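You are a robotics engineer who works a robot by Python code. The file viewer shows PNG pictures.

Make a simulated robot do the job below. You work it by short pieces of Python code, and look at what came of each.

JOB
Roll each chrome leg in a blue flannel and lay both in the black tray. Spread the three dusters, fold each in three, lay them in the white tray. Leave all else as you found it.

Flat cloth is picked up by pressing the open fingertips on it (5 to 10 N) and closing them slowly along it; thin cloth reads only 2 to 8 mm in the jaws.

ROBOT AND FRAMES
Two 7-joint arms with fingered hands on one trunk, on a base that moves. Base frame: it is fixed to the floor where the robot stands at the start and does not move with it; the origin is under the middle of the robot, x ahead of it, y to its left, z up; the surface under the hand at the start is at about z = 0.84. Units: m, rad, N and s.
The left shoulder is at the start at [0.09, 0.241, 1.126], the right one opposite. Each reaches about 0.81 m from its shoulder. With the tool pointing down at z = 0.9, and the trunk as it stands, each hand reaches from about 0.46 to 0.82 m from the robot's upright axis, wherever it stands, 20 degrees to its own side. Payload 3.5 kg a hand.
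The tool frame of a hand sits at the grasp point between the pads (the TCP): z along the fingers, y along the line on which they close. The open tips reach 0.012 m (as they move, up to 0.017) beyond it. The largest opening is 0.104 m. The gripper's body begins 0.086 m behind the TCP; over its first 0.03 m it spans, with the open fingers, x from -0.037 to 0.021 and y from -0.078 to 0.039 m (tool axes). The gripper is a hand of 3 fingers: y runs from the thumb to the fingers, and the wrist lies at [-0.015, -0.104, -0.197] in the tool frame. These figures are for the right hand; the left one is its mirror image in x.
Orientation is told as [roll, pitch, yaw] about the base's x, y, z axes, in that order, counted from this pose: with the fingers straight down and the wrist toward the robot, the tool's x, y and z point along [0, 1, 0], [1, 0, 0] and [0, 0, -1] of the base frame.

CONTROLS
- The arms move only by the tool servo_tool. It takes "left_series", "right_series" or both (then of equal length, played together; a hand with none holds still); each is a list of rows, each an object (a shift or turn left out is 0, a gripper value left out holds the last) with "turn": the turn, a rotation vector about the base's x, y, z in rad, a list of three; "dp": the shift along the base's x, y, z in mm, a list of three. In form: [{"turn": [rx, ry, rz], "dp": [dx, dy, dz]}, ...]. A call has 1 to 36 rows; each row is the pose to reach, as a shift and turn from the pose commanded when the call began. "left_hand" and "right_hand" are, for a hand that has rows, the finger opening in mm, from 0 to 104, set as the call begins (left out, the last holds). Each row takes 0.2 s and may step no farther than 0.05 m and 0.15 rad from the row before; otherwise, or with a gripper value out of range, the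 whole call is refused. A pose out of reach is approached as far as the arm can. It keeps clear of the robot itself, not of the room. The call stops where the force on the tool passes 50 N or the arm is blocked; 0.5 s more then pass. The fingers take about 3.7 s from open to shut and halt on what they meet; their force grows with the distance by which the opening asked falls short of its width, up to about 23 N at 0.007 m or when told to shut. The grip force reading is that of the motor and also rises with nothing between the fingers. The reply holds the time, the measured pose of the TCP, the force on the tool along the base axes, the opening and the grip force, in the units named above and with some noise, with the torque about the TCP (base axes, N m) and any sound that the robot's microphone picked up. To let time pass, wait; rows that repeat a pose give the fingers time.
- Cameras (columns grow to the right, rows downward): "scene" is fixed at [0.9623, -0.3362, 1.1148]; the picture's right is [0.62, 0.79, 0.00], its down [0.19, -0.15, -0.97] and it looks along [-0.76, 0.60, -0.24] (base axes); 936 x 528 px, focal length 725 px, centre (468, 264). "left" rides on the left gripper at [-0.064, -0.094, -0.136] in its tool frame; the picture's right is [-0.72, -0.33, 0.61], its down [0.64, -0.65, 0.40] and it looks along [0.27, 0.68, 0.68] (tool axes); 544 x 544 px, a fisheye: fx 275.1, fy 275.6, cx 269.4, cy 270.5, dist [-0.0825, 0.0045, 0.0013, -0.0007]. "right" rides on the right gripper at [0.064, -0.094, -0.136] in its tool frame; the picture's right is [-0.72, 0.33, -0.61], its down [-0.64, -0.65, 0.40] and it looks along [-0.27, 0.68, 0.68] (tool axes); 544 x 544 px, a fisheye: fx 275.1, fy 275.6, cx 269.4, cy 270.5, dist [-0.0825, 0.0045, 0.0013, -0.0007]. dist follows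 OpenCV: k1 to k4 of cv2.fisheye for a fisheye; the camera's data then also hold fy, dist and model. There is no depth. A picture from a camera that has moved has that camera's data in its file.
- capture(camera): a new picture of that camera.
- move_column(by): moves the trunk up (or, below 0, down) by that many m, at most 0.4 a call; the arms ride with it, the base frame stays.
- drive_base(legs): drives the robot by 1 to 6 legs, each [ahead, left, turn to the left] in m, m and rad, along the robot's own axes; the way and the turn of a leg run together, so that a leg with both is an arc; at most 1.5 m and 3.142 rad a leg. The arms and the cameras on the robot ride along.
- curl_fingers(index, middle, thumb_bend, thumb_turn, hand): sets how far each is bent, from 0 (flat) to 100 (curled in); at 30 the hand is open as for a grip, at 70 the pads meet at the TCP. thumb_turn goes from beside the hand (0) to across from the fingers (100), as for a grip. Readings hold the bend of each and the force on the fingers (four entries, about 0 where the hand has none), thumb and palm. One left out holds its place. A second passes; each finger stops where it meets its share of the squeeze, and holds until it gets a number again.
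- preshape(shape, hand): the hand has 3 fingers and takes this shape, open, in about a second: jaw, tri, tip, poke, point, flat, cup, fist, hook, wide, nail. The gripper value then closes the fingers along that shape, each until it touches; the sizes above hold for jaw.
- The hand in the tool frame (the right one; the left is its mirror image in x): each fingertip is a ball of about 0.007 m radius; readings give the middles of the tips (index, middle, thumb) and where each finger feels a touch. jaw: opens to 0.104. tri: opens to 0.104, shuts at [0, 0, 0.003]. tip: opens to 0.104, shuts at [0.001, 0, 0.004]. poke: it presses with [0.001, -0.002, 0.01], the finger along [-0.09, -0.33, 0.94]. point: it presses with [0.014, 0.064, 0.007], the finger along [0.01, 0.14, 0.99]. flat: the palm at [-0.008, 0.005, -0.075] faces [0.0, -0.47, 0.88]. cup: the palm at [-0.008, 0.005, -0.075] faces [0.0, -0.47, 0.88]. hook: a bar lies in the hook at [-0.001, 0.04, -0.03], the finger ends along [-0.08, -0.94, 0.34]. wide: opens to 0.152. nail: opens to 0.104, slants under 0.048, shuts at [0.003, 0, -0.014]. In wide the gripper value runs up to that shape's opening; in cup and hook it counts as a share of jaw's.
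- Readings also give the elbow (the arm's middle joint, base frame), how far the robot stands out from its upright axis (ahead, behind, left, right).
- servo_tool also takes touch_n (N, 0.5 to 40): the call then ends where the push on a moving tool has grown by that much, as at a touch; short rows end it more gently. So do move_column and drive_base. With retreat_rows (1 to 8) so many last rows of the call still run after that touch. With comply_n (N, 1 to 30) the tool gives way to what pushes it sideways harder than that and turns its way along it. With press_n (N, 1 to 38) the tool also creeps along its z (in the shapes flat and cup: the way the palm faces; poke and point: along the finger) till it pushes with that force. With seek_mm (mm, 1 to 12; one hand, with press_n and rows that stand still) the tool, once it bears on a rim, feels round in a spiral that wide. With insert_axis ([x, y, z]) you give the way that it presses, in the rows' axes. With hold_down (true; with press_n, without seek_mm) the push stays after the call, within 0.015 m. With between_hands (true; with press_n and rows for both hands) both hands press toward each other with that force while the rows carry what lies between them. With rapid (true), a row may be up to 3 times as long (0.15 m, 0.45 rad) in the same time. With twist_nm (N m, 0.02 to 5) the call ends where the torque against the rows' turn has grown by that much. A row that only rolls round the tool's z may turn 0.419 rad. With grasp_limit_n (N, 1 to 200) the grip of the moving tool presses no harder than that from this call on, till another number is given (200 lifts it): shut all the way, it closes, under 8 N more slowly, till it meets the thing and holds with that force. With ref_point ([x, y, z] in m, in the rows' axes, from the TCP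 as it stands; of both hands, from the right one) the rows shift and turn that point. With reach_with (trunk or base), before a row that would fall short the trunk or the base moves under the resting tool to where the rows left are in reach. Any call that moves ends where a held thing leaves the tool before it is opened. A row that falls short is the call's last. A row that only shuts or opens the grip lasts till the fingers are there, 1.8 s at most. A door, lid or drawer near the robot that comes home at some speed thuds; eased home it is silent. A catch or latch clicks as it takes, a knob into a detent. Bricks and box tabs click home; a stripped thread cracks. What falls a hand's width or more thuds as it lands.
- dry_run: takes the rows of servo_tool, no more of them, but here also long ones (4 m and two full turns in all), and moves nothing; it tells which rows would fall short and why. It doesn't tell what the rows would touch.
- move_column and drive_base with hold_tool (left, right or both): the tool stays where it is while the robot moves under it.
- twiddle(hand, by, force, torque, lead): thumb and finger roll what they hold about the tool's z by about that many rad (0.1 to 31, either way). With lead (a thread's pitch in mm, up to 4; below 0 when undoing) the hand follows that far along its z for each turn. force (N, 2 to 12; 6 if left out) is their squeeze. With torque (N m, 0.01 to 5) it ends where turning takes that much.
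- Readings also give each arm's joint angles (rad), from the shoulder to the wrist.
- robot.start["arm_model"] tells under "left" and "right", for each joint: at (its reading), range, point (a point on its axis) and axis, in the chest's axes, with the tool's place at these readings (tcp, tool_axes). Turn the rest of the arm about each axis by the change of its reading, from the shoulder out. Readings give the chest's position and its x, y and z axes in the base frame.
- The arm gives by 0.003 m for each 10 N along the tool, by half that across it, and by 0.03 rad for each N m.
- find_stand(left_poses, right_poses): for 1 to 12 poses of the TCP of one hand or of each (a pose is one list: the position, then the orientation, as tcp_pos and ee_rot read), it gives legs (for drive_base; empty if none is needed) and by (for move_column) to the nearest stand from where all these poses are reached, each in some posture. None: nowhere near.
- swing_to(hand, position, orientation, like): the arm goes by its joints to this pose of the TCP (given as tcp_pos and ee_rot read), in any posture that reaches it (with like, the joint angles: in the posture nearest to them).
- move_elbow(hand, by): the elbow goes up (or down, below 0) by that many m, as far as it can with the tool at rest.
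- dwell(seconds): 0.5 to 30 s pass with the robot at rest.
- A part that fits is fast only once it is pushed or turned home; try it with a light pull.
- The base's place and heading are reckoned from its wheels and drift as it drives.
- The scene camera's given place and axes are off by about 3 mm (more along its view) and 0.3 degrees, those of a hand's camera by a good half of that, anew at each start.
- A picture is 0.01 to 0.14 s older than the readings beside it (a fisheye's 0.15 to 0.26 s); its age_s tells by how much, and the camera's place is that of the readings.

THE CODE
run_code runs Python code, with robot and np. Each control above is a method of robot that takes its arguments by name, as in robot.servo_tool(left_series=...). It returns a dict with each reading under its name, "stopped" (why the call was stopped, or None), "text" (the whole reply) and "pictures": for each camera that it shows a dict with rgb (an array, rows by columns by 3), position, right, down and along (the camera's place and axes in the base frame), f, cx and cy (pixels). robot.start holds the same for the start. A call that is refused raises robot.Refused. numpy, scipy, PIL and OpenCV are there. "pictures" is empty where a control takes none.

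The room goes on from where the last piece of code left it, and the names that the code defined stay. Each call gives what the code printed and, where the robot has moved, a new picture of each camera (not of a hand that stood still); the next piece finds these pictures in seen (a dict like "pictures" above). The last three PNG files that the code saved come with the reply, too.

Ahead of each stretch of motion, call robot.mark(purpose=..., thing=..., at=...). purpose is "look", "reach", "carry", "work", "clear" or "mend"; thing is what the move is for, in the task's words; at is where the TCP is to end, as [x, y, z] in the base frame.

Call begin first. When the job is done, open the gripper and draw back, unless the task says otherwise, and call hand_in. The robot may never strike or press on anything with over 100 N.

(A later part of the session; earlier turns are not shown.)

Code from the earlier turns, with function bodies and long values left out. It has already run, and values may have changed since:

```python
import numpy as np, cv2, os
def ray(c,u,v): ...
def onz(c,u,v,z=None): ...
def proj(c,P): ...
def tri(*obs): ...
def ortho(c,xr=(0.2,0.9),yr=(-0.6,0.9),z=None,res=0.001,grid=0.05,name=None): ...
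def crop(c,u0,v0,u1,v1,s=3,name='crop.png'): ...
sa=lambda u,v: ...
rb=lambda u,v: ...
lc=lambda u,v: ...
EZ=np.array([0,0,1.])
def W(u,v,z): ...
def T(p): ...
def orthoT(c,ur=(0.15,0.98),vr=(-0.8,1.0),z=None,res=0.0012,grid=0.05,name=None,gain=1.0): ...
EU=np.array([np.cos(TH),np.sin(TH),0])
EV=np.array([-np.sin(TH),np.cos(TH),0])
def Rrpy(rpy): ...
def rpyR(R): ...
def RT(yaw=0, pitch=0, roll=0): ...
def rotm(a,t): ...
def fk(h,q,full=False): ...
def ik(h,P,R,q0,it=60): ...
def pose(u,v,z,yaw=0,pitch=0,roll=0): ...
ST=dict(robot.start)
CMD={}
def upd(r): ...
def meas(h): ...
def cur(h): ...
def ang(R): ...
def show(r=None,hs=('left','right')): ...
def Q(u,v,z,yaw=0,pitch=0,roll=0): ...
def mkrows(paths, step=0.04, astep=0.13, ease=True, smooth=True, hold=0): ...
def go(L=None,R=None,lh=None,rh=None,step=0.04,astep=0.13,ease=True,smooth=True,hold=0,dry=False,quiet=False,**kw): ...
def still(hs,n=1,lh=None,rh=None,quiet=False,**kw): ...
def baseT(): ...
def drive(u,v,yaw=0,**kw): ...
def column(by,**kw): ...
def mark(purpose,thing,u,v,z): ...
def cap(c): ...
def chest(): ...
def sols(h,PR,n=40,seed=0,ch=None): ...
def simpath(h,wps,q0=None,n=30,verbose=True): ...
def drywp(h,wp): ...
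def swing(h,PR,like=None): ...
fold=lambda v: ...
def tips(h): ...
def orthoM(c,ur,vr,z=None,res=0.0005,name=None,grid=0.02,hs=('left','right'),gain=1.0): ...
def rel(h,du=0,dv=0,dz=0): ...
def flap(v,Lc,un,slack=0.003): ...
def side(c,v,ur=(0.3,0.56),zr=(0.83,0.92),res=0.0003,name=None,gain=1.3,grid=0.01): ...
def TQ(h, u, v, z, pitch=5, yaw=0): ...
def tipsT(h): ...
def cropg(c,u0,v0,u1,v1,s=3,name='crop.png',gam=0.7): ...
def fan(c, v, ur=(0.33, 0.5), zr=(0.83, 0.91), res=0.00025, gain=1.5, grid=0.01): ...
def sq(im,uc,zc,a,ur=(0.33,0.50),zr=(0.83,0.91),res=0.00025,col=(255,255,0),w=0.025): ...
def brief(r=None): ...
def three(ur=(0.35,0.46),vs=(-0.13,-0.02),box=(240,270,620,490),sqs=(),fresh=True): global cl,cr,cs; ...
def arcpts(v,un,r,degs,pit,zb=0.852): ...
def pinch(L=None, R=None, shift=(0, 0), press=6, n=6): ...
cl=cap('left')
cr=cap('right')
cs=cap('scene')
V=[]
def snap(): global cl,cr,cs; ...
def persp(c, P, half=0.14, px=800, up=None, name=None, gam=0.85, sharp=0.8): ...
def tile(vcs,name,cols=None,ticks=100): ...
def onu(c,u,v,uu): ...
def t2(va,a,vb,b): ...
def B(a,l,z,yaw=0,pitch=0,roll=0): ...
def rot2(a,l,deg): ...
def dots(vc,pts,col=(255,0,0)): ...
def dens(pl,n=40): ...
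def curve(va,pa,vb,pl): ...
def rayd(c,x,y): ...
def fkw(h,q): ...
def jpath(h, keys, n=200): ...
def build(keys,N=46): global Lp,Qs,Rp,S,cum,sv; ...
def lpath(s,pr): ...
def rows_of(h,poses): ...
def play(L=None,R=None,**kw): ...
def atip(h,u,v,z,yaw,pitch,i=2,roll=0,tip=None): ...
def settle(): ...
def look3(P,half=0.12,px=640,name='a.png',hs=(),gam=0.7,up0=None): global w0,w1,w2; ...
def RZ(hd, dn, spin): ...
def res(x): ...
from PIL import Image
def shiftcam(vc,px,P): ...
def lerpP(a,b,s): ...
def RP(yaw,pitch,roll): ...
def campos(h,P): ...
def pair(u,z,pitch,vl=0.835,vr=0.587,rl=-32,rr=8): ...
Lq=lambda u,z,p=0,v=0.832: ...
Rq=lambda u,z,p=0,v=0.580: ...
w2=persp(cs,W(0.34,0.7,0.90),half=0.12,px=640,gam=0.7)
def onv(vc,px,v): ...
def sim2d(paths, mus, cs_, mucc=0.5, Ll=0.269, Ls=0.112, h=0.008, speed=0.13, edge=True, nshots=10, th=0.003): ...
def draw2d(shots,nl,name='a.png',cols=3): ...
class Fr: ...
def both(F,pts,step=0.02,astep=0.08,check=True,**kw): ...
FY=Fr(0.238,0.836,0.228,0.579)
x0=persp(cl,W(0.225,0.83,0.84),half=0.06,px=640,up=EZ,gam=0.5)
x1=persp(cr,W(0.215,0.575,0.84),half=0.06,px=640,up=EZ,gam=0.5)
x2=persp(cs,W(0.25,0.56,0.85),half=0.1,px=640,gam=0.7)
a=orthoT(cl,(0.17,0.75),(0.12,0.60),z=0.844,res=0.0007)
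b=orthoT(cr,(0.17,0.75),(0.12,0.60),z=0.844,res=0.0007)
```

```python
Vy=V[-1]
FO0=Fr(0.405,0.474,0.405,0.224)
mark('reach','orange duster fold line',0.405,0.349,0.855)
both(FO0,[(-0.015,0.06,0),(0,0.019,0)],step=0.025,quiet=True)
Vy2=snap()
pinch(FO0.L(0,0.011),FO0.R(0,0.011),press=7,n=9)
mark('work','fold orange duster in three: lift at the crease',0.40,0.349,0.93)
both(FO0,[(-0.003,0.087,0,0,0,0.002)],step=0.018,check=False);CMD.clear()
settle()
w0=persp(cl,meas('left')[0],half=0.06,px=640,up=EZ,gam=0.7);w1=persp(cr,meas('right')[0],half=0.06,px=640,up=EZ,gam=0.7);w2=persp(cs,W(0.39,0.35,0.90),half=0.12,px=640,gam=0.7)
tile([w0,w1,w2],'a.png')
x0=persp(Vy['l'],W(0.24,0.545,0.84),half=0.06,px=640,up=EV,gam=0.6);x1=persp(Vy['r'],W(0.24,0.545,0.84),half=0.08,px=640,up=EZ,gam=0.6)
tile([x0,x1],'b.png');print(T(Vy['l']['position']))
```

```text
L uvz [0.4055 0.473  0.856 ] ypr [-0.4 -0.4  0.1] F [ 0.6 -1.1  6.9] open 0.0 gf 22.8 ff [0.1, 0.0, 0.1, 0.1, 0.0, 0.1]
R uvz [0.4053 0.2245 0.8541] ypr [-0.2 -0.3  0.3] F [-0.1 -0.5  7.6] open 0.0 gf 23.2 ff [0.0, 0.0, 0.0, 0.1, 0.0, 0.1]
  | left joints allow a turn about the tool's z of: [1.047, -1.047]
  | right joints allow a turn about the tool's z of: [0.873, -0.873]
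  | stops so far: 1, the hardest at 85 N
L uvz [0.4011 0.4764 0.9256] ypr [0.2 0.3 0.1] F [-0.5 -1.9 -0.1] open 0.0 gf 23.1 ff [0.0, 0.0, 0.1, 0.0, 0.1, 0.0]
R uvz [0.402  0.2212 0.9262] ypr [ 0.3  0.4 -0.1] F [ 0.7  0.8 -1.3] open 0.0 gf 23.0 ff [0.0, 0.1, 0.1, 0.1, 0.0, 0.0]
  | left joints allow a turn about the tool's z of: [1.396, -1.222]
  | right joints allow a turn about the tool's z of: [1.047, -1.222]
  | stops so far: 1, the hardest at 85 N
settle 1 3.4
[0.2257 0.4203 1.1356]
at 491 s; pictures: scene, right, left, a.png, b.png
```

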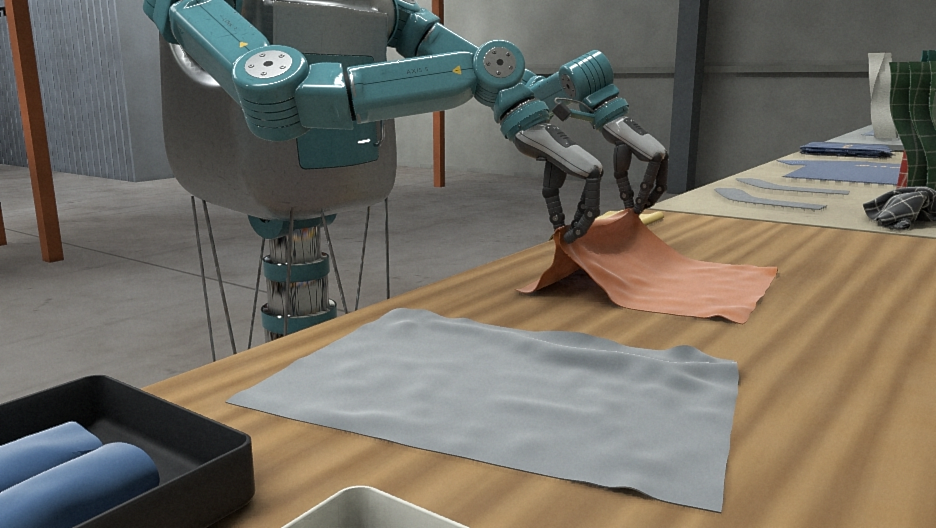

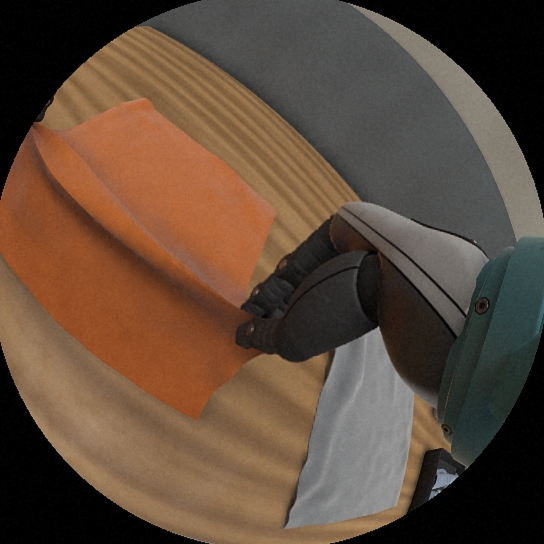

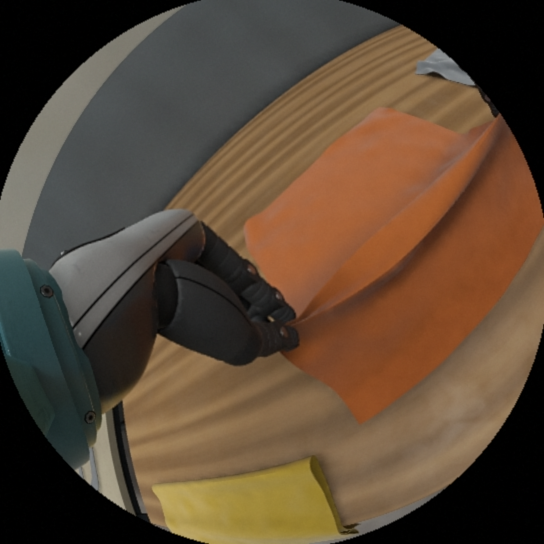

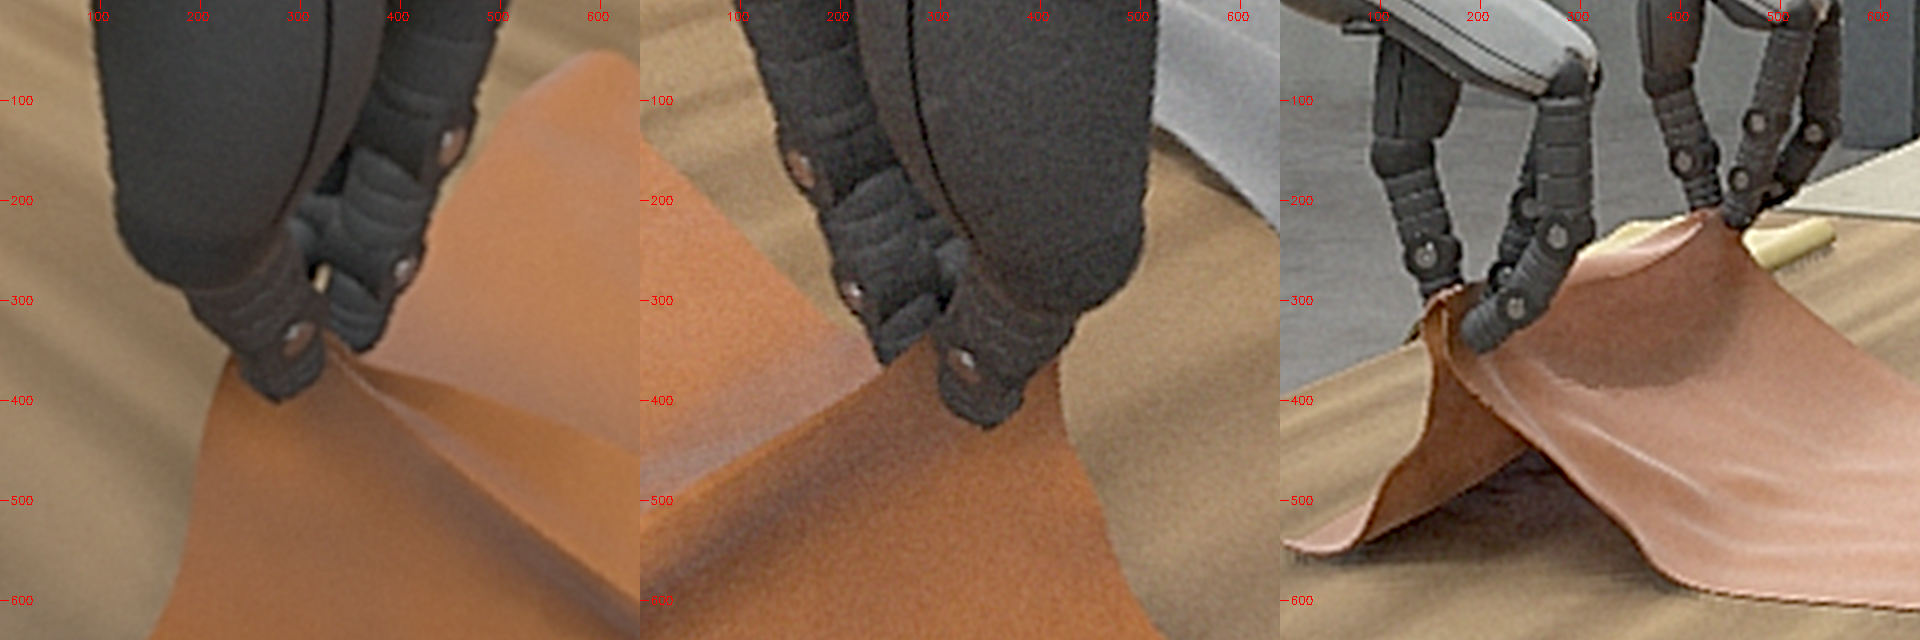

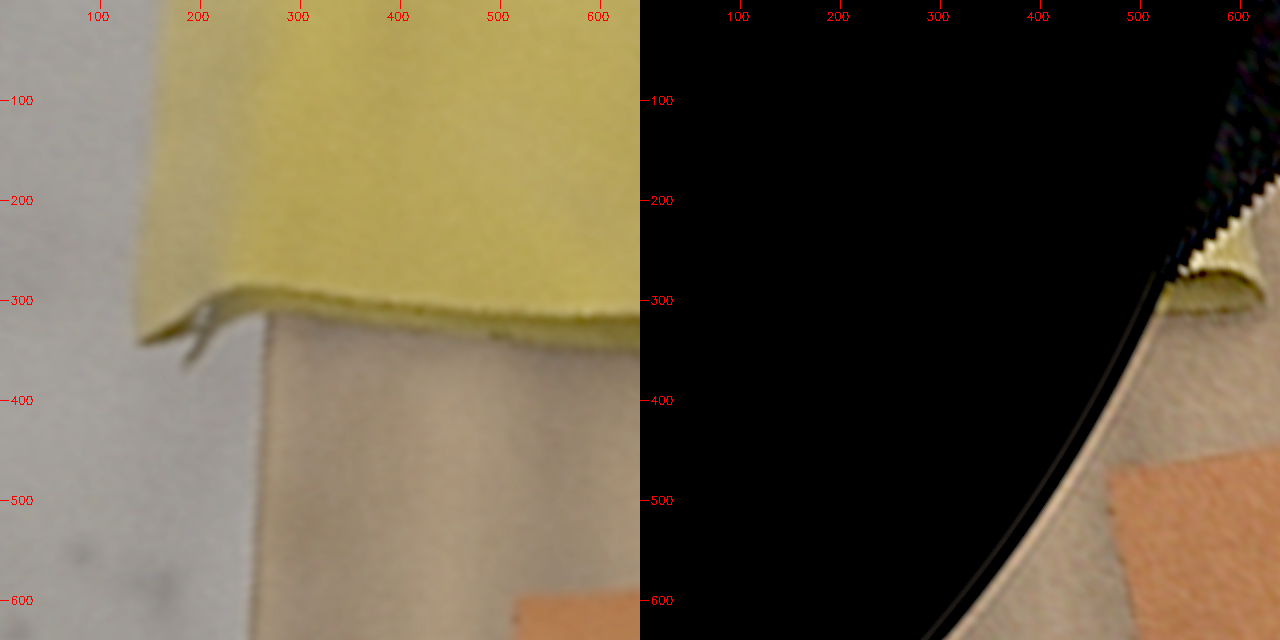

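```python
FO=Fr(0.227,0.477,0.214,0.221)
mark('work','fold orange duster in three: lift at the crease',0.205,0.35,1.125)
both(FO,[(0.16,0.16,0),(0.10,0.25,0),(0.03,0.285,0),(-0.017,0.282,0)],step=0.02)
settle()
look3(W(0.20,0.35,0.98),half=0.19,up0=EZ)
```

```text
L uvz [0.2104 0.4783 1.1243] ypr [-2.6 -0.1 -0.1] F [-0.1 -2.4 -0.2] open 0.0 gf 22.5 ff [0.0, 0.0, 0.1, 0.0, 0.1, 0.1]
R uvz [0.1965 0.222  1.1239] ypr [-2.8 -0.1 -0.1] F [ 0.8  1.2 -1. ] open 0.0 gf 23.1 ff [0.1, 0.1, 0.0, 0.1, 0.0, 0.0]
  | left joints allow a turn about the tool's z of: [4.014, -2.269]
  | right joints allow a turn about the tool's z of: [2.269, -4.014]
  | stops so far: 1, the hardest at 85 N
settle 4 5.9
at 500 s; pictures: scene, right, left, a.png
```

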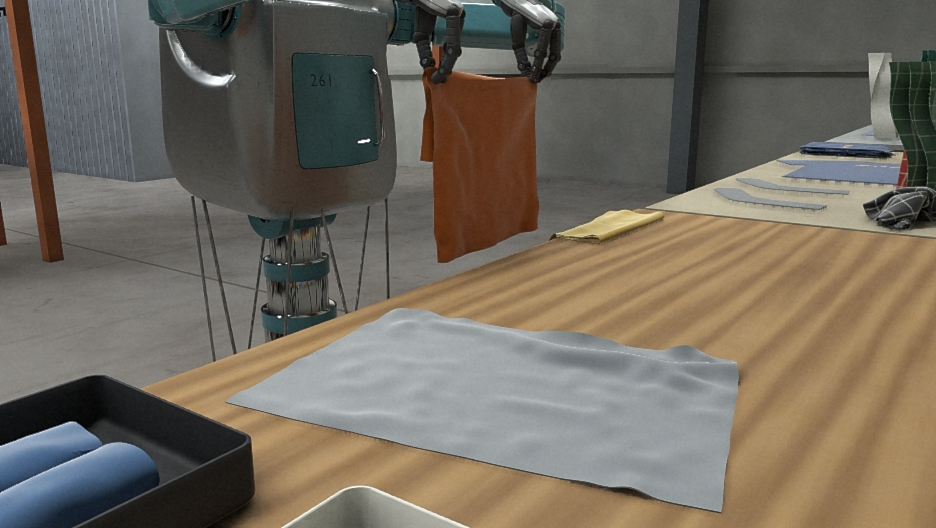

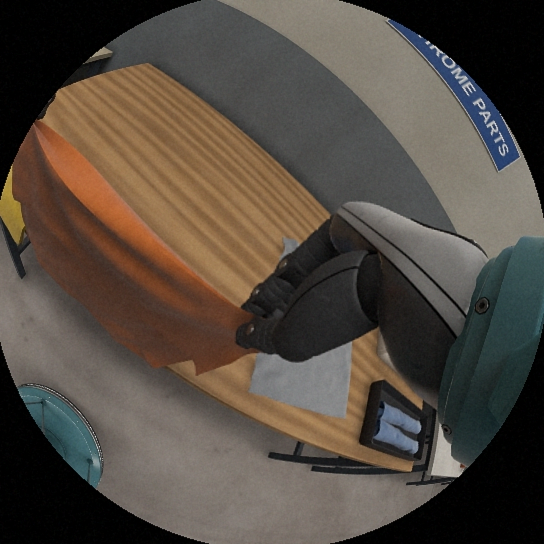

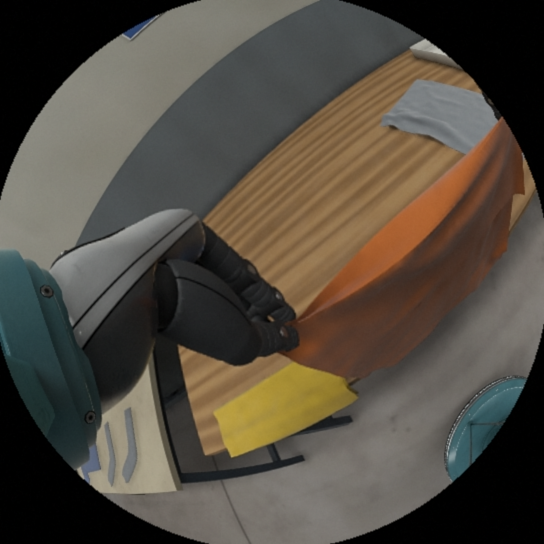

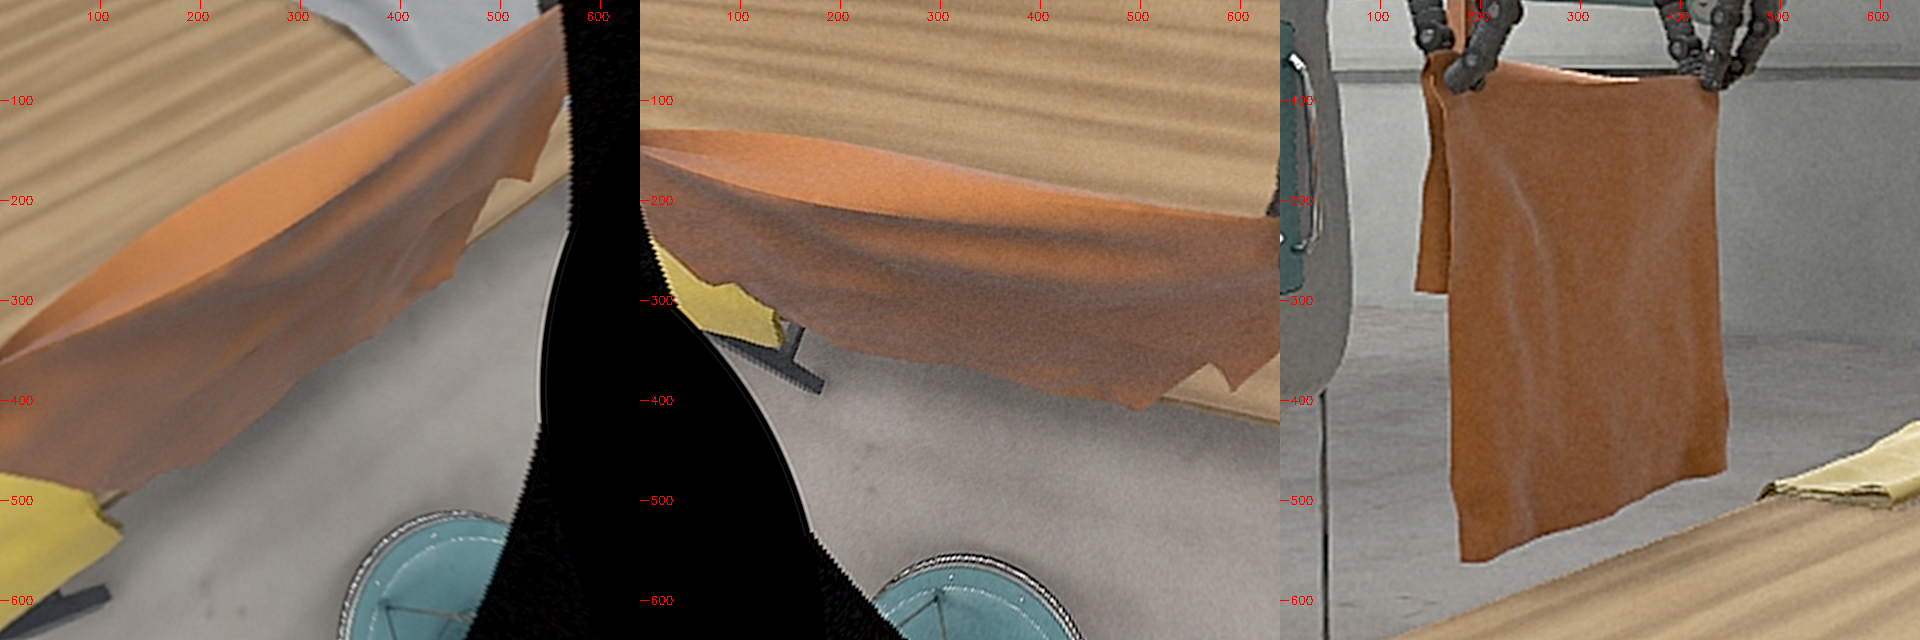

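```python
for n,px,v in [('R apex',(160,52),0.20),('R short',(137,292),0.20),('R long',(182,562),0.205),('R tip',(177,78),0.211),('L long',(446,470),0.495),('Ltip',(433,80),0.472)]:
    print(n,onv(w2,px,v))
Lg=1.124-(onv(w2,(182,562),0.205)[2]+onv(w2,(446,470),0.495)[2])/2-0.002;print('long',Lg)
dz=Lg-0.269+0.005;print(dz)
if abs(dz)<0.02:
    mark('work','fold orange duster in three: lay the bottom third',0.395,0.34,0.955)
    both(FO,[(-0.014,0.255+dz,0),(0.0,0.246+dz,0),(0.05,0.228+dz,2),(0.10,0.203+dz,4),(0.14+dz/2,0.155+dz/2,4),(0.172+dz/2,0.112+dz/2,3)],step=0.018)
    settle()
    look3(W(0.29,0.35,0.86),half=0.17,up0=EZ)
    a=orthoT(cl,(0.15,0.43),(0.14,0.56),z=0.843,res=0.0005,grid=0.02);b=orthoT(cr,(0.15,0.43),(0.14,0.56),z=0.843,res=0.0005,grid=0.02)
    Image.fromarray(np.hstack([a,b])).save('b.png')
```

```text
R apex [0.1985 0.2    1.1351]
R short [0.1815 0.2    1.0087]
R long [0.2062 0.205  0.864 ]
R tip [0.2011 0.211  1.1218]
L long [0.2049 0.495  0.866 ]
Ltip [0.2062 0.472  1.122 ]
long 0.25700219622764164
-0.006997803772358373
L uvz [0.3951 0.4686 0.9509] ypr [-2.6  3.3  0. ] F [-0.5 -2.8  0.2] open 0.0 gf 23.4 ff [0.0, 0.0, 0.0, 0.0, 0.1, 0.0]
R uvz [0.3814 0.2125 0.9507] ypr [-3.   3.  -0.3] F [-0.4  1.5 -0.3] open 0.0 gf 23.2 ff [0.0, 0.0, 0.0, 0.1, 0.0, 0.0]
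  | left joints allow a turn about the tool's z of: [1.222, -1.222]
  | right joints allow a turn about the tool's z of: [1.222, -1.396]
  | stops so far: 1, the hardest at 85 N
settle 3 4.7
at 508 s; pictures: scene, right, left, a.png, b.png
```

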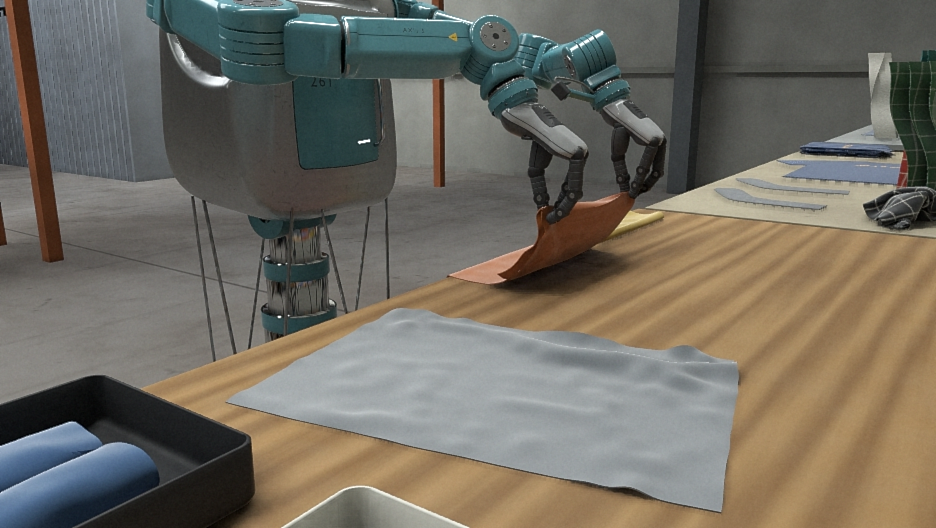

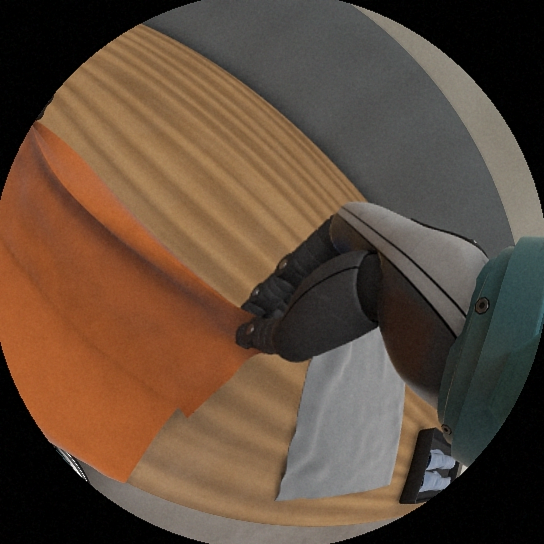

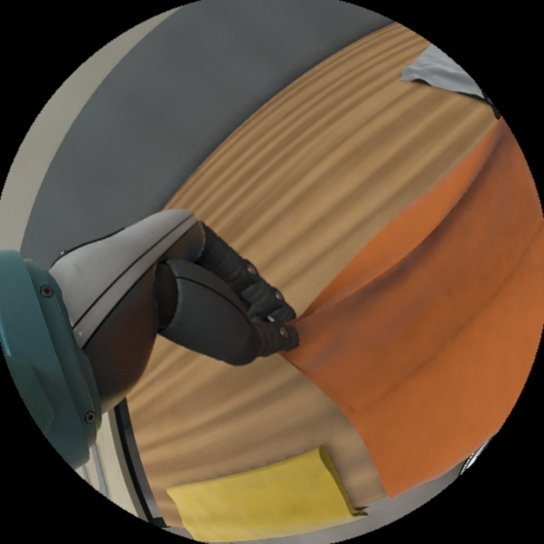

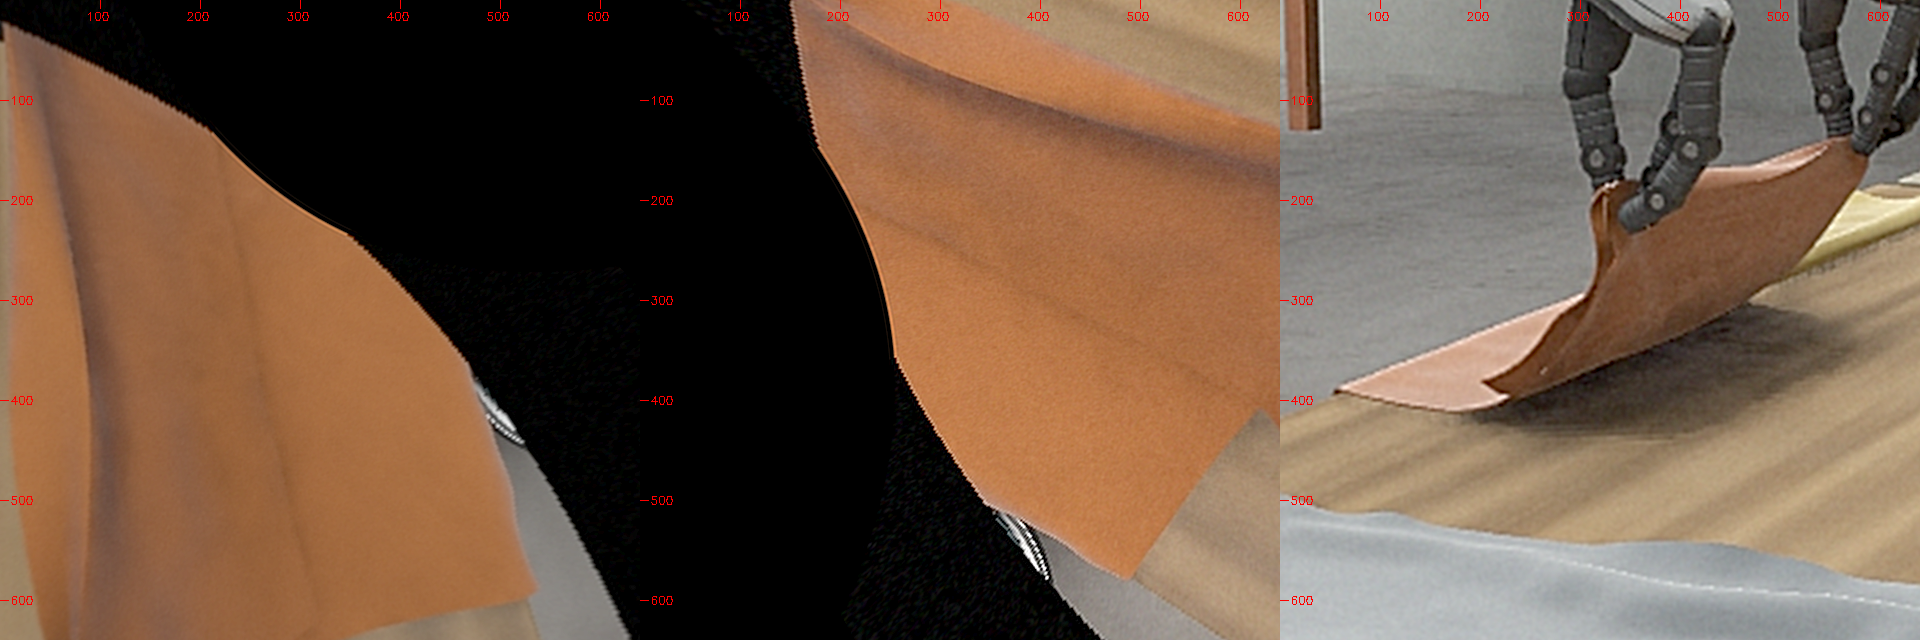

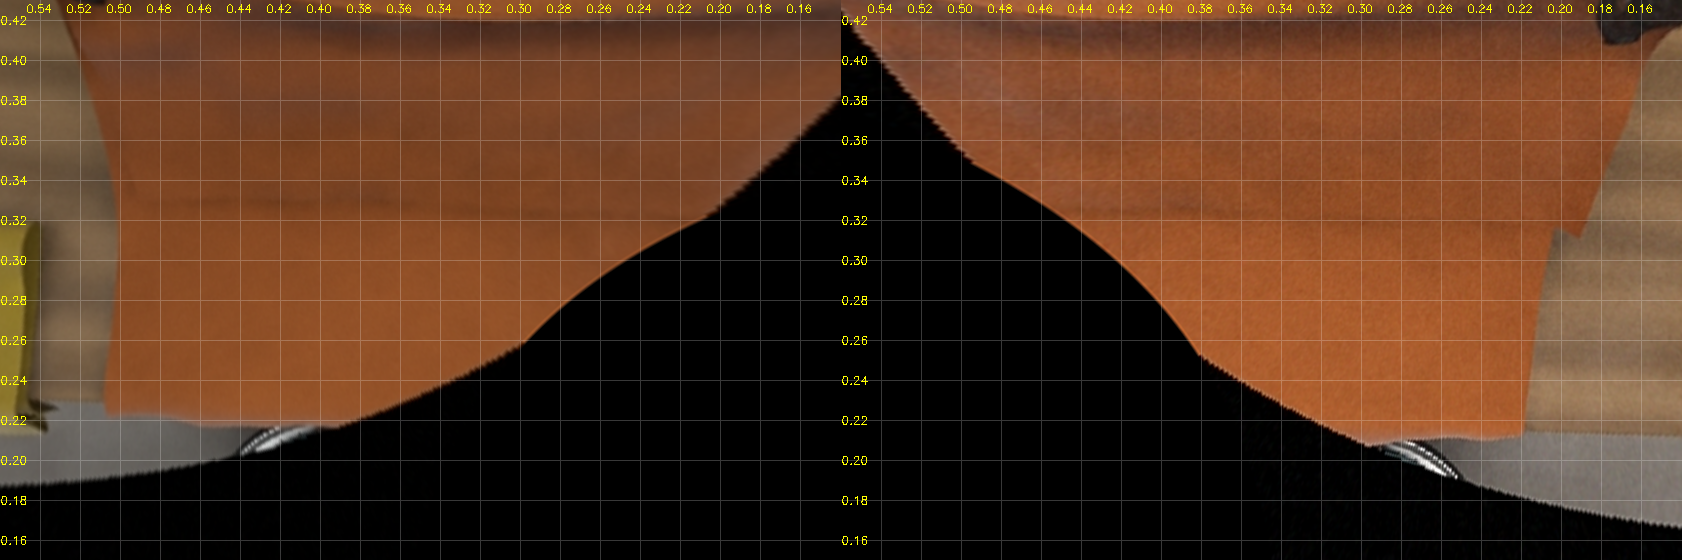

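```python
FO=Fr(0.227,0.480,0.214,0.224)
mark('work','fold orange duster in three: fold back',0.205,0.355,0.866)
both(FO,[(0.177,0.106,3)],step=0.005,check=False,quiet=True)
FO=Fr(0.227,0.483,0.214,0.227)
both(FO,[(0.135,0.110,0),(0.10,0.107,-6),(0.05,0.073,-20),(0.005,0.04,-35),(-0.013,0.022,-45)],step=0.016)
settle()
x0=persp(cl,W(0.215,0.48,0.84),half=0.06,px=640,up=EZ,gam=0.5);x1=persp(cr,W(0.205,0.225,0.84),half=0.06,px=640,up=EZ,gam=0.5);x2=persp(cs,W(0.26,0.22,0.85),half=0.1,px=640,gam=0.7)
tile([x0,x1,x2],'a.png')
```

```text
L uvz [0.214  0.4836 0.8648] ypr [ -2.9 -44.6  -0.3] F [-0.1 -4.8  0.8] open 0.0 gf 23.2 ff [0.1, 0.1, 0.1, 0.0, 0.0, 0.1]
R uvz [0.2009 0.2279 0.8642] ypr [ -3.1 -45.2  -0. ] F [ 0.   1.8 -2.9] open 0.0 gf 23.0 ff [0.0, 0.1, 0.0, 0.0, 0.0, 0.1]
  | left joints allow a turn about the tool's z of: [2.094, -2.618]
  | right joints allow a turn about the tool's z of: [2.094, -5.411]
  | stops so far: 1, the hardest at 85 N
settle 3 7.7
at 518 s; pictures: scene, right, left, a.png
```

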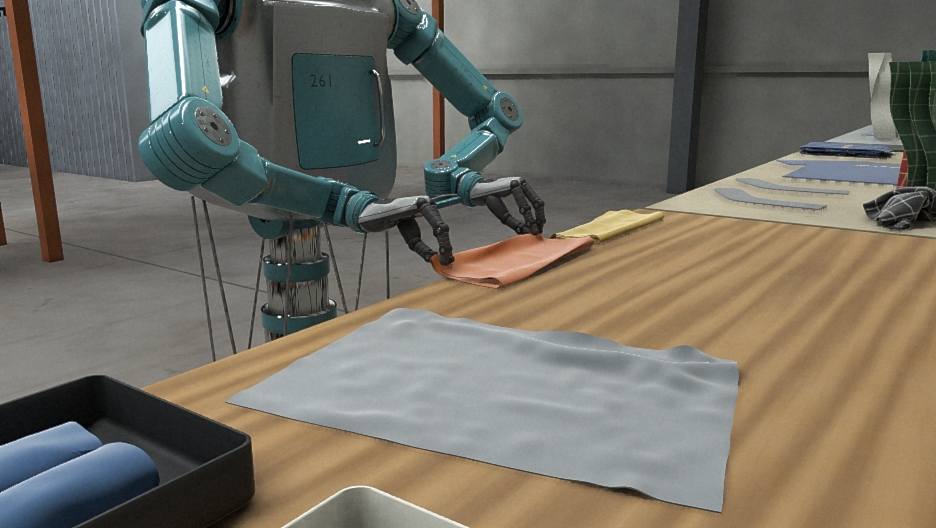

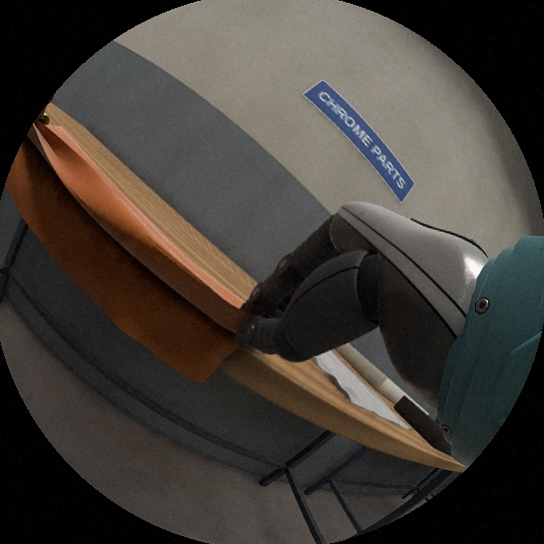

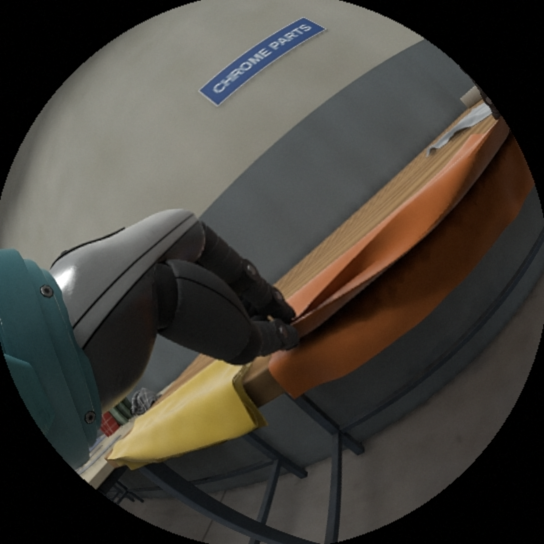

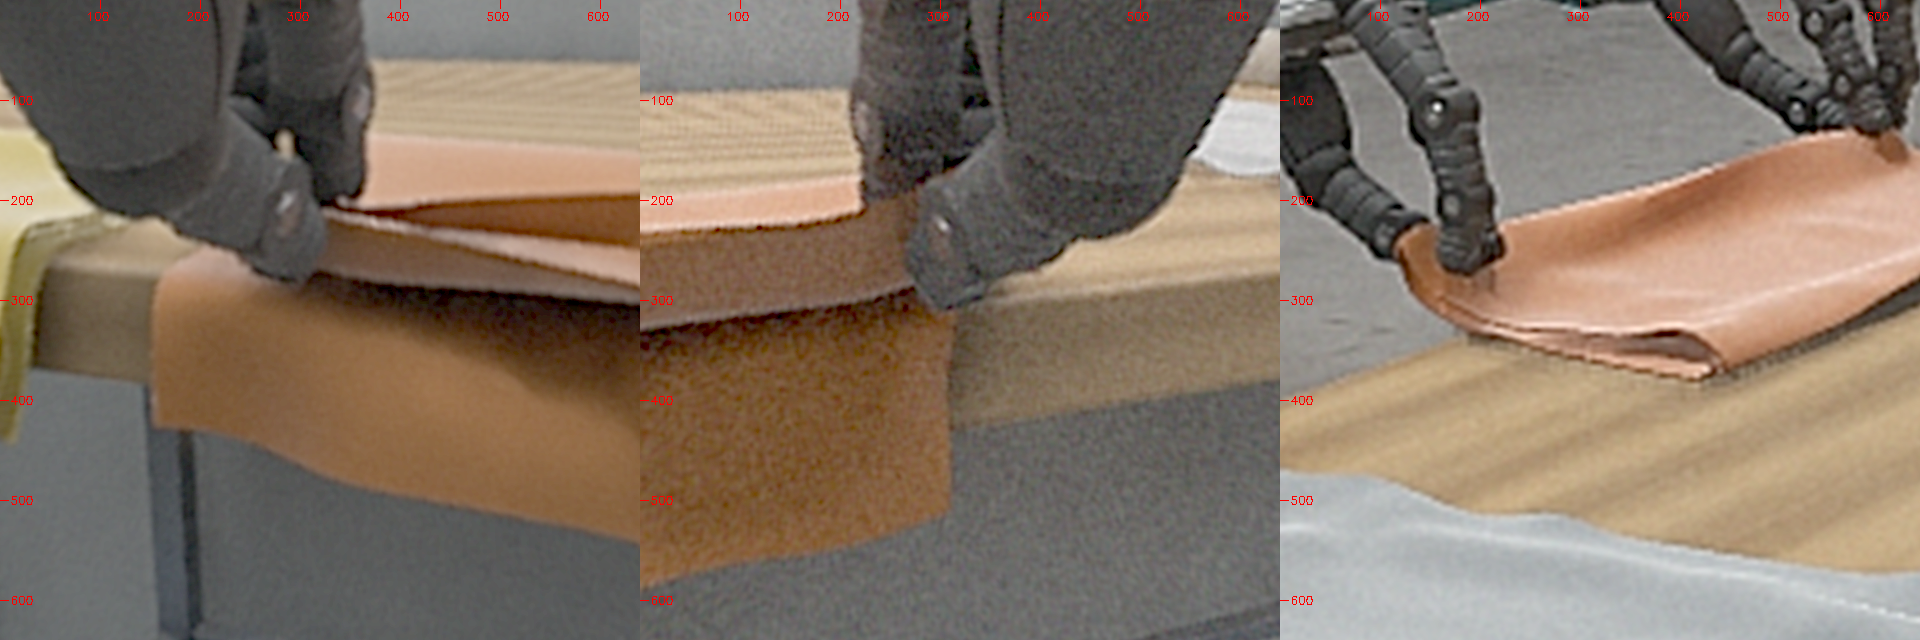

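```python
def onu(vc,px,u):
    o=np.array(vc['position']);d=rayd(vc,*px);t=(u-o@EU)/(d@EU);return T(o+t*d)
print('slab R top/bottom',onu(x1,(320,308),0.214),onu(x1,(320,428),0.214),'flap R',onu(x1,(307,512),0.204),onu(x1,(100,565),0.204))
print('slab L',onu(x0,(140,280),0.228),onu(x0,(140,380),0.228),'flap L',onu(x0,(157,428),0.216),onu(x0,(400,498),0.216))
tp=tips('right');x2c=shiftcam(x2,(182,252),tp[1])
for n,px,v in [('crease',(447,358),0.205),('flap end',(410,379),0.2),('table edge',(192,337),0.218),('apex',(122,240),0.207)]: print(n,onv(x2c,px,v))
pc=[(-0.015,0.27,0),(-0.003,0.235,0),(0.05,0.217,2),(0.10,0.192,4),(0.136,0.148,4),(0.172,0.105,3),(0.135,0.11,0),(0.10,0.107,-6),(0.05,0.073,-20),(0.005,0.04,-35),(-0.013,0.022,-45)]
```

```text
slab R top/bottom [0.214  0.2208 0.8396] [0.214  0.2208 0.8142] flap R [0.204  0.2283 0.8015] [0.204  0.2691 0.7997]
slab L [0.228  0.5239 0.8407] [0.228  0.5253 0.8178] flap L [0.216  0.5156 0.8128] [0.216  0.464  0.8047]
shift [-0.0005 -0.0005 -0.0002]
crease [0.3155 0.205  0.8496]
flap end [0.3056 0.2    0.8426]
table edge [0.2107 0.218  0.8372]
apex [0.1915 0.207  0.8688]
at 518 s; pictures: none, as the robot has not moved
```

```python
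mark('clear','orange duster',0.27,0.355,1.0)
both(FO,[(-0.022,0.012,-48)],step=0.004,check=False,quiet=True)
both(FO,[(-0.024,0.011,-48)],lh=36,rh=36,step=0.002,ease=False,hold=3,check=False,quiet=True)
r=both(FO,[(-0.047,0.022,-44),(-0.052,0.06,-33),(-0.005,0.13,-12),(0.05,0.157,0)],lh=50,rh=50,step=0.022,astep=0.1)
settle()
a=orthoT(cl,(0.15,0.45),(0.14,0.58),z=0.848,res=0.0005,grid=0.02);b=orthoT(cr,(0.15,0.45),(0.14,0.58),z=0.848,res=0.0005,grid=0.02)
Image.fromarray(np.hstack([a,b])).save('b.png')
```

```text
L uvz [0.2769 0.481  0.9998] ypr [-2.9 -0.   0.1] F [-0.2 -0.9 -0.1] open 0.049 gf 0.0 ff [0.1, 0.1, 0.0, 0.1, 0.1, 0.0]
R uvz [0.2633 0.2246 0.9992] ypr [-3.1  0.2 -0.1] F [-0.1 -0.3 -0.6] open 0.0492 gf 0.0 ff [0.0, 0.0, 0.1, 0.1, 0.1, 0.0]
  | left joints allow a turn about the tool's z of: [3.665, -2.094]
  | right joints allow a turn about the tool's z of: [1.92, -3.665]
  | stops so far: 1, the hardest at 85 N
settle 1 3.4
at 524 s; pictures: scene, right, left, b.png
```

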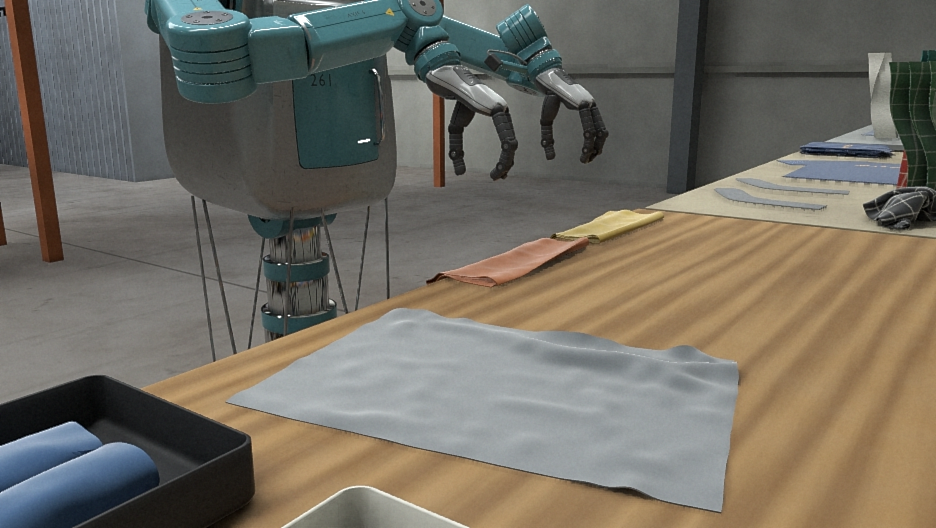

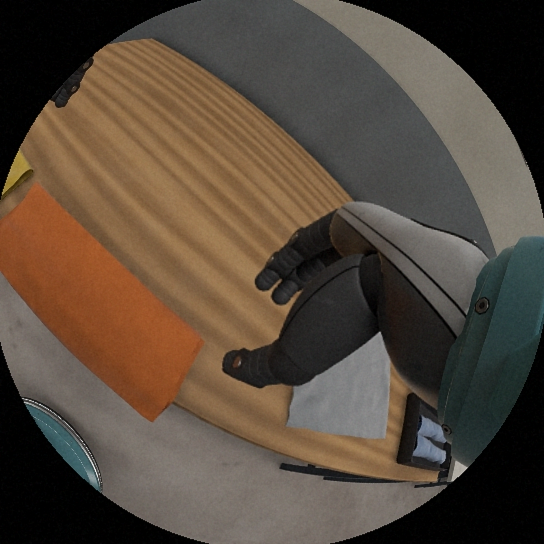

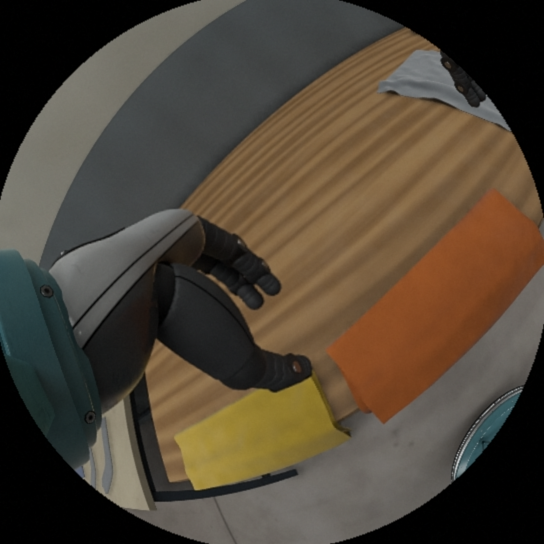

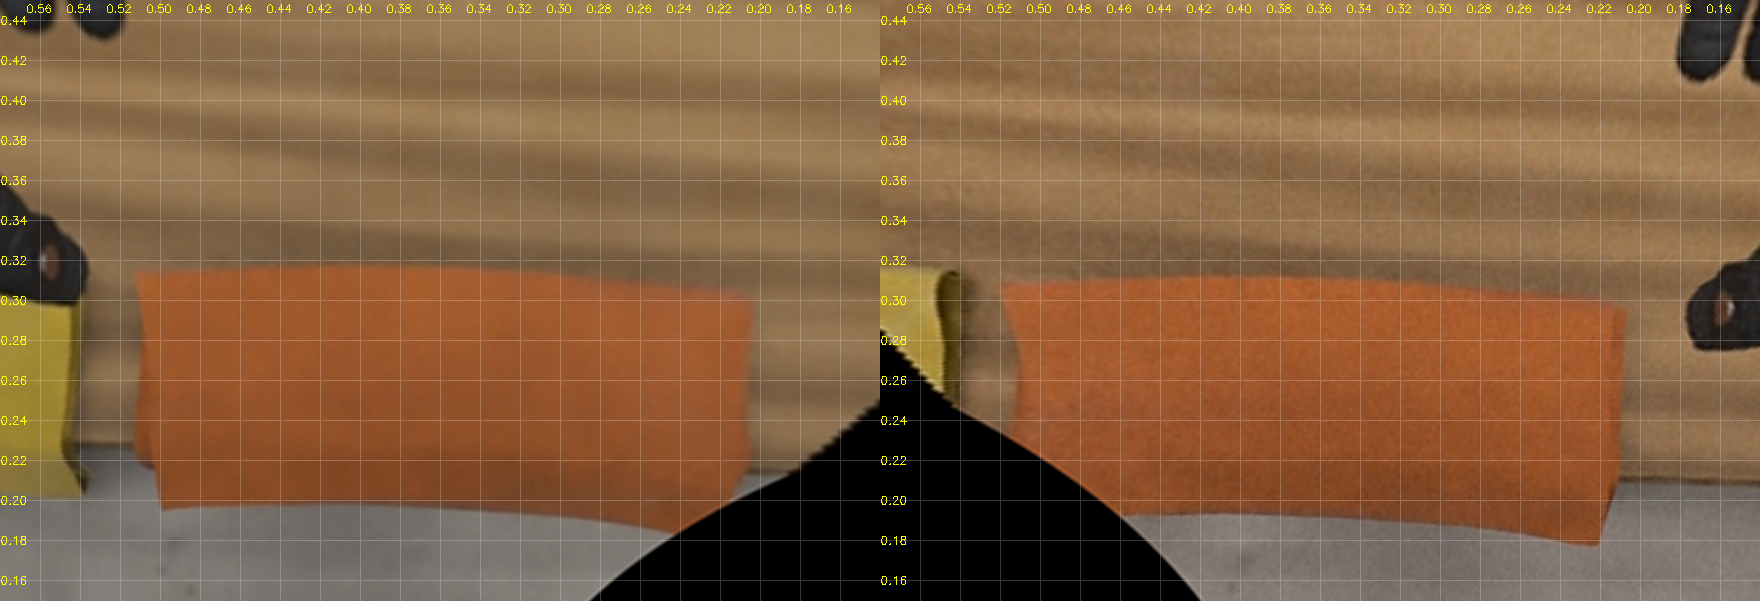

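```python
S_or=cs
mark('reach','grey duster fold line',0.29,-0.06,1.0)
drive(-0.22,-0.085,1.0)
snap()
a=orthoT(cl,(0.17,0.77),(-0.30,0.22),z=0.844,res=0.0007);b=orthoT(cr,(0.17,0.77),(-0.30,0.22),z=0.844,res=0.0007)
Image.fromarray(np.hstack([a,b])).save('a.png')
tile([persp(c,W(0.25,0.35,0.85),half=0.15,px=640) for c in (S_or,cs)],'b.png')
```

```text
base [-0.2235 -0.0876  0.5325]
L uvz [0.282  0.0591 0.9996] ypr [-0.8 -0.1 -0.1] F [ 0.4 -0.2  0.2] open 0.049 gf 0.0 ff [0.0, 0.1, 0.1, 0.0, 0.0, 0.1]
R uvz [ 0.2777 -0.1973  0.9993] ypr [-1.   0.1 -0.1] F [ 0.1 -0.9 -0.3] open 0.0492 gf 0.0 ff [0.1, 0.0, 0.0, 0.0, 0.0, 0.0]
  | stops so far: 1, the hardest at 85 N
at 527 s; pictures: scene, right, left, a.png, b.png
```

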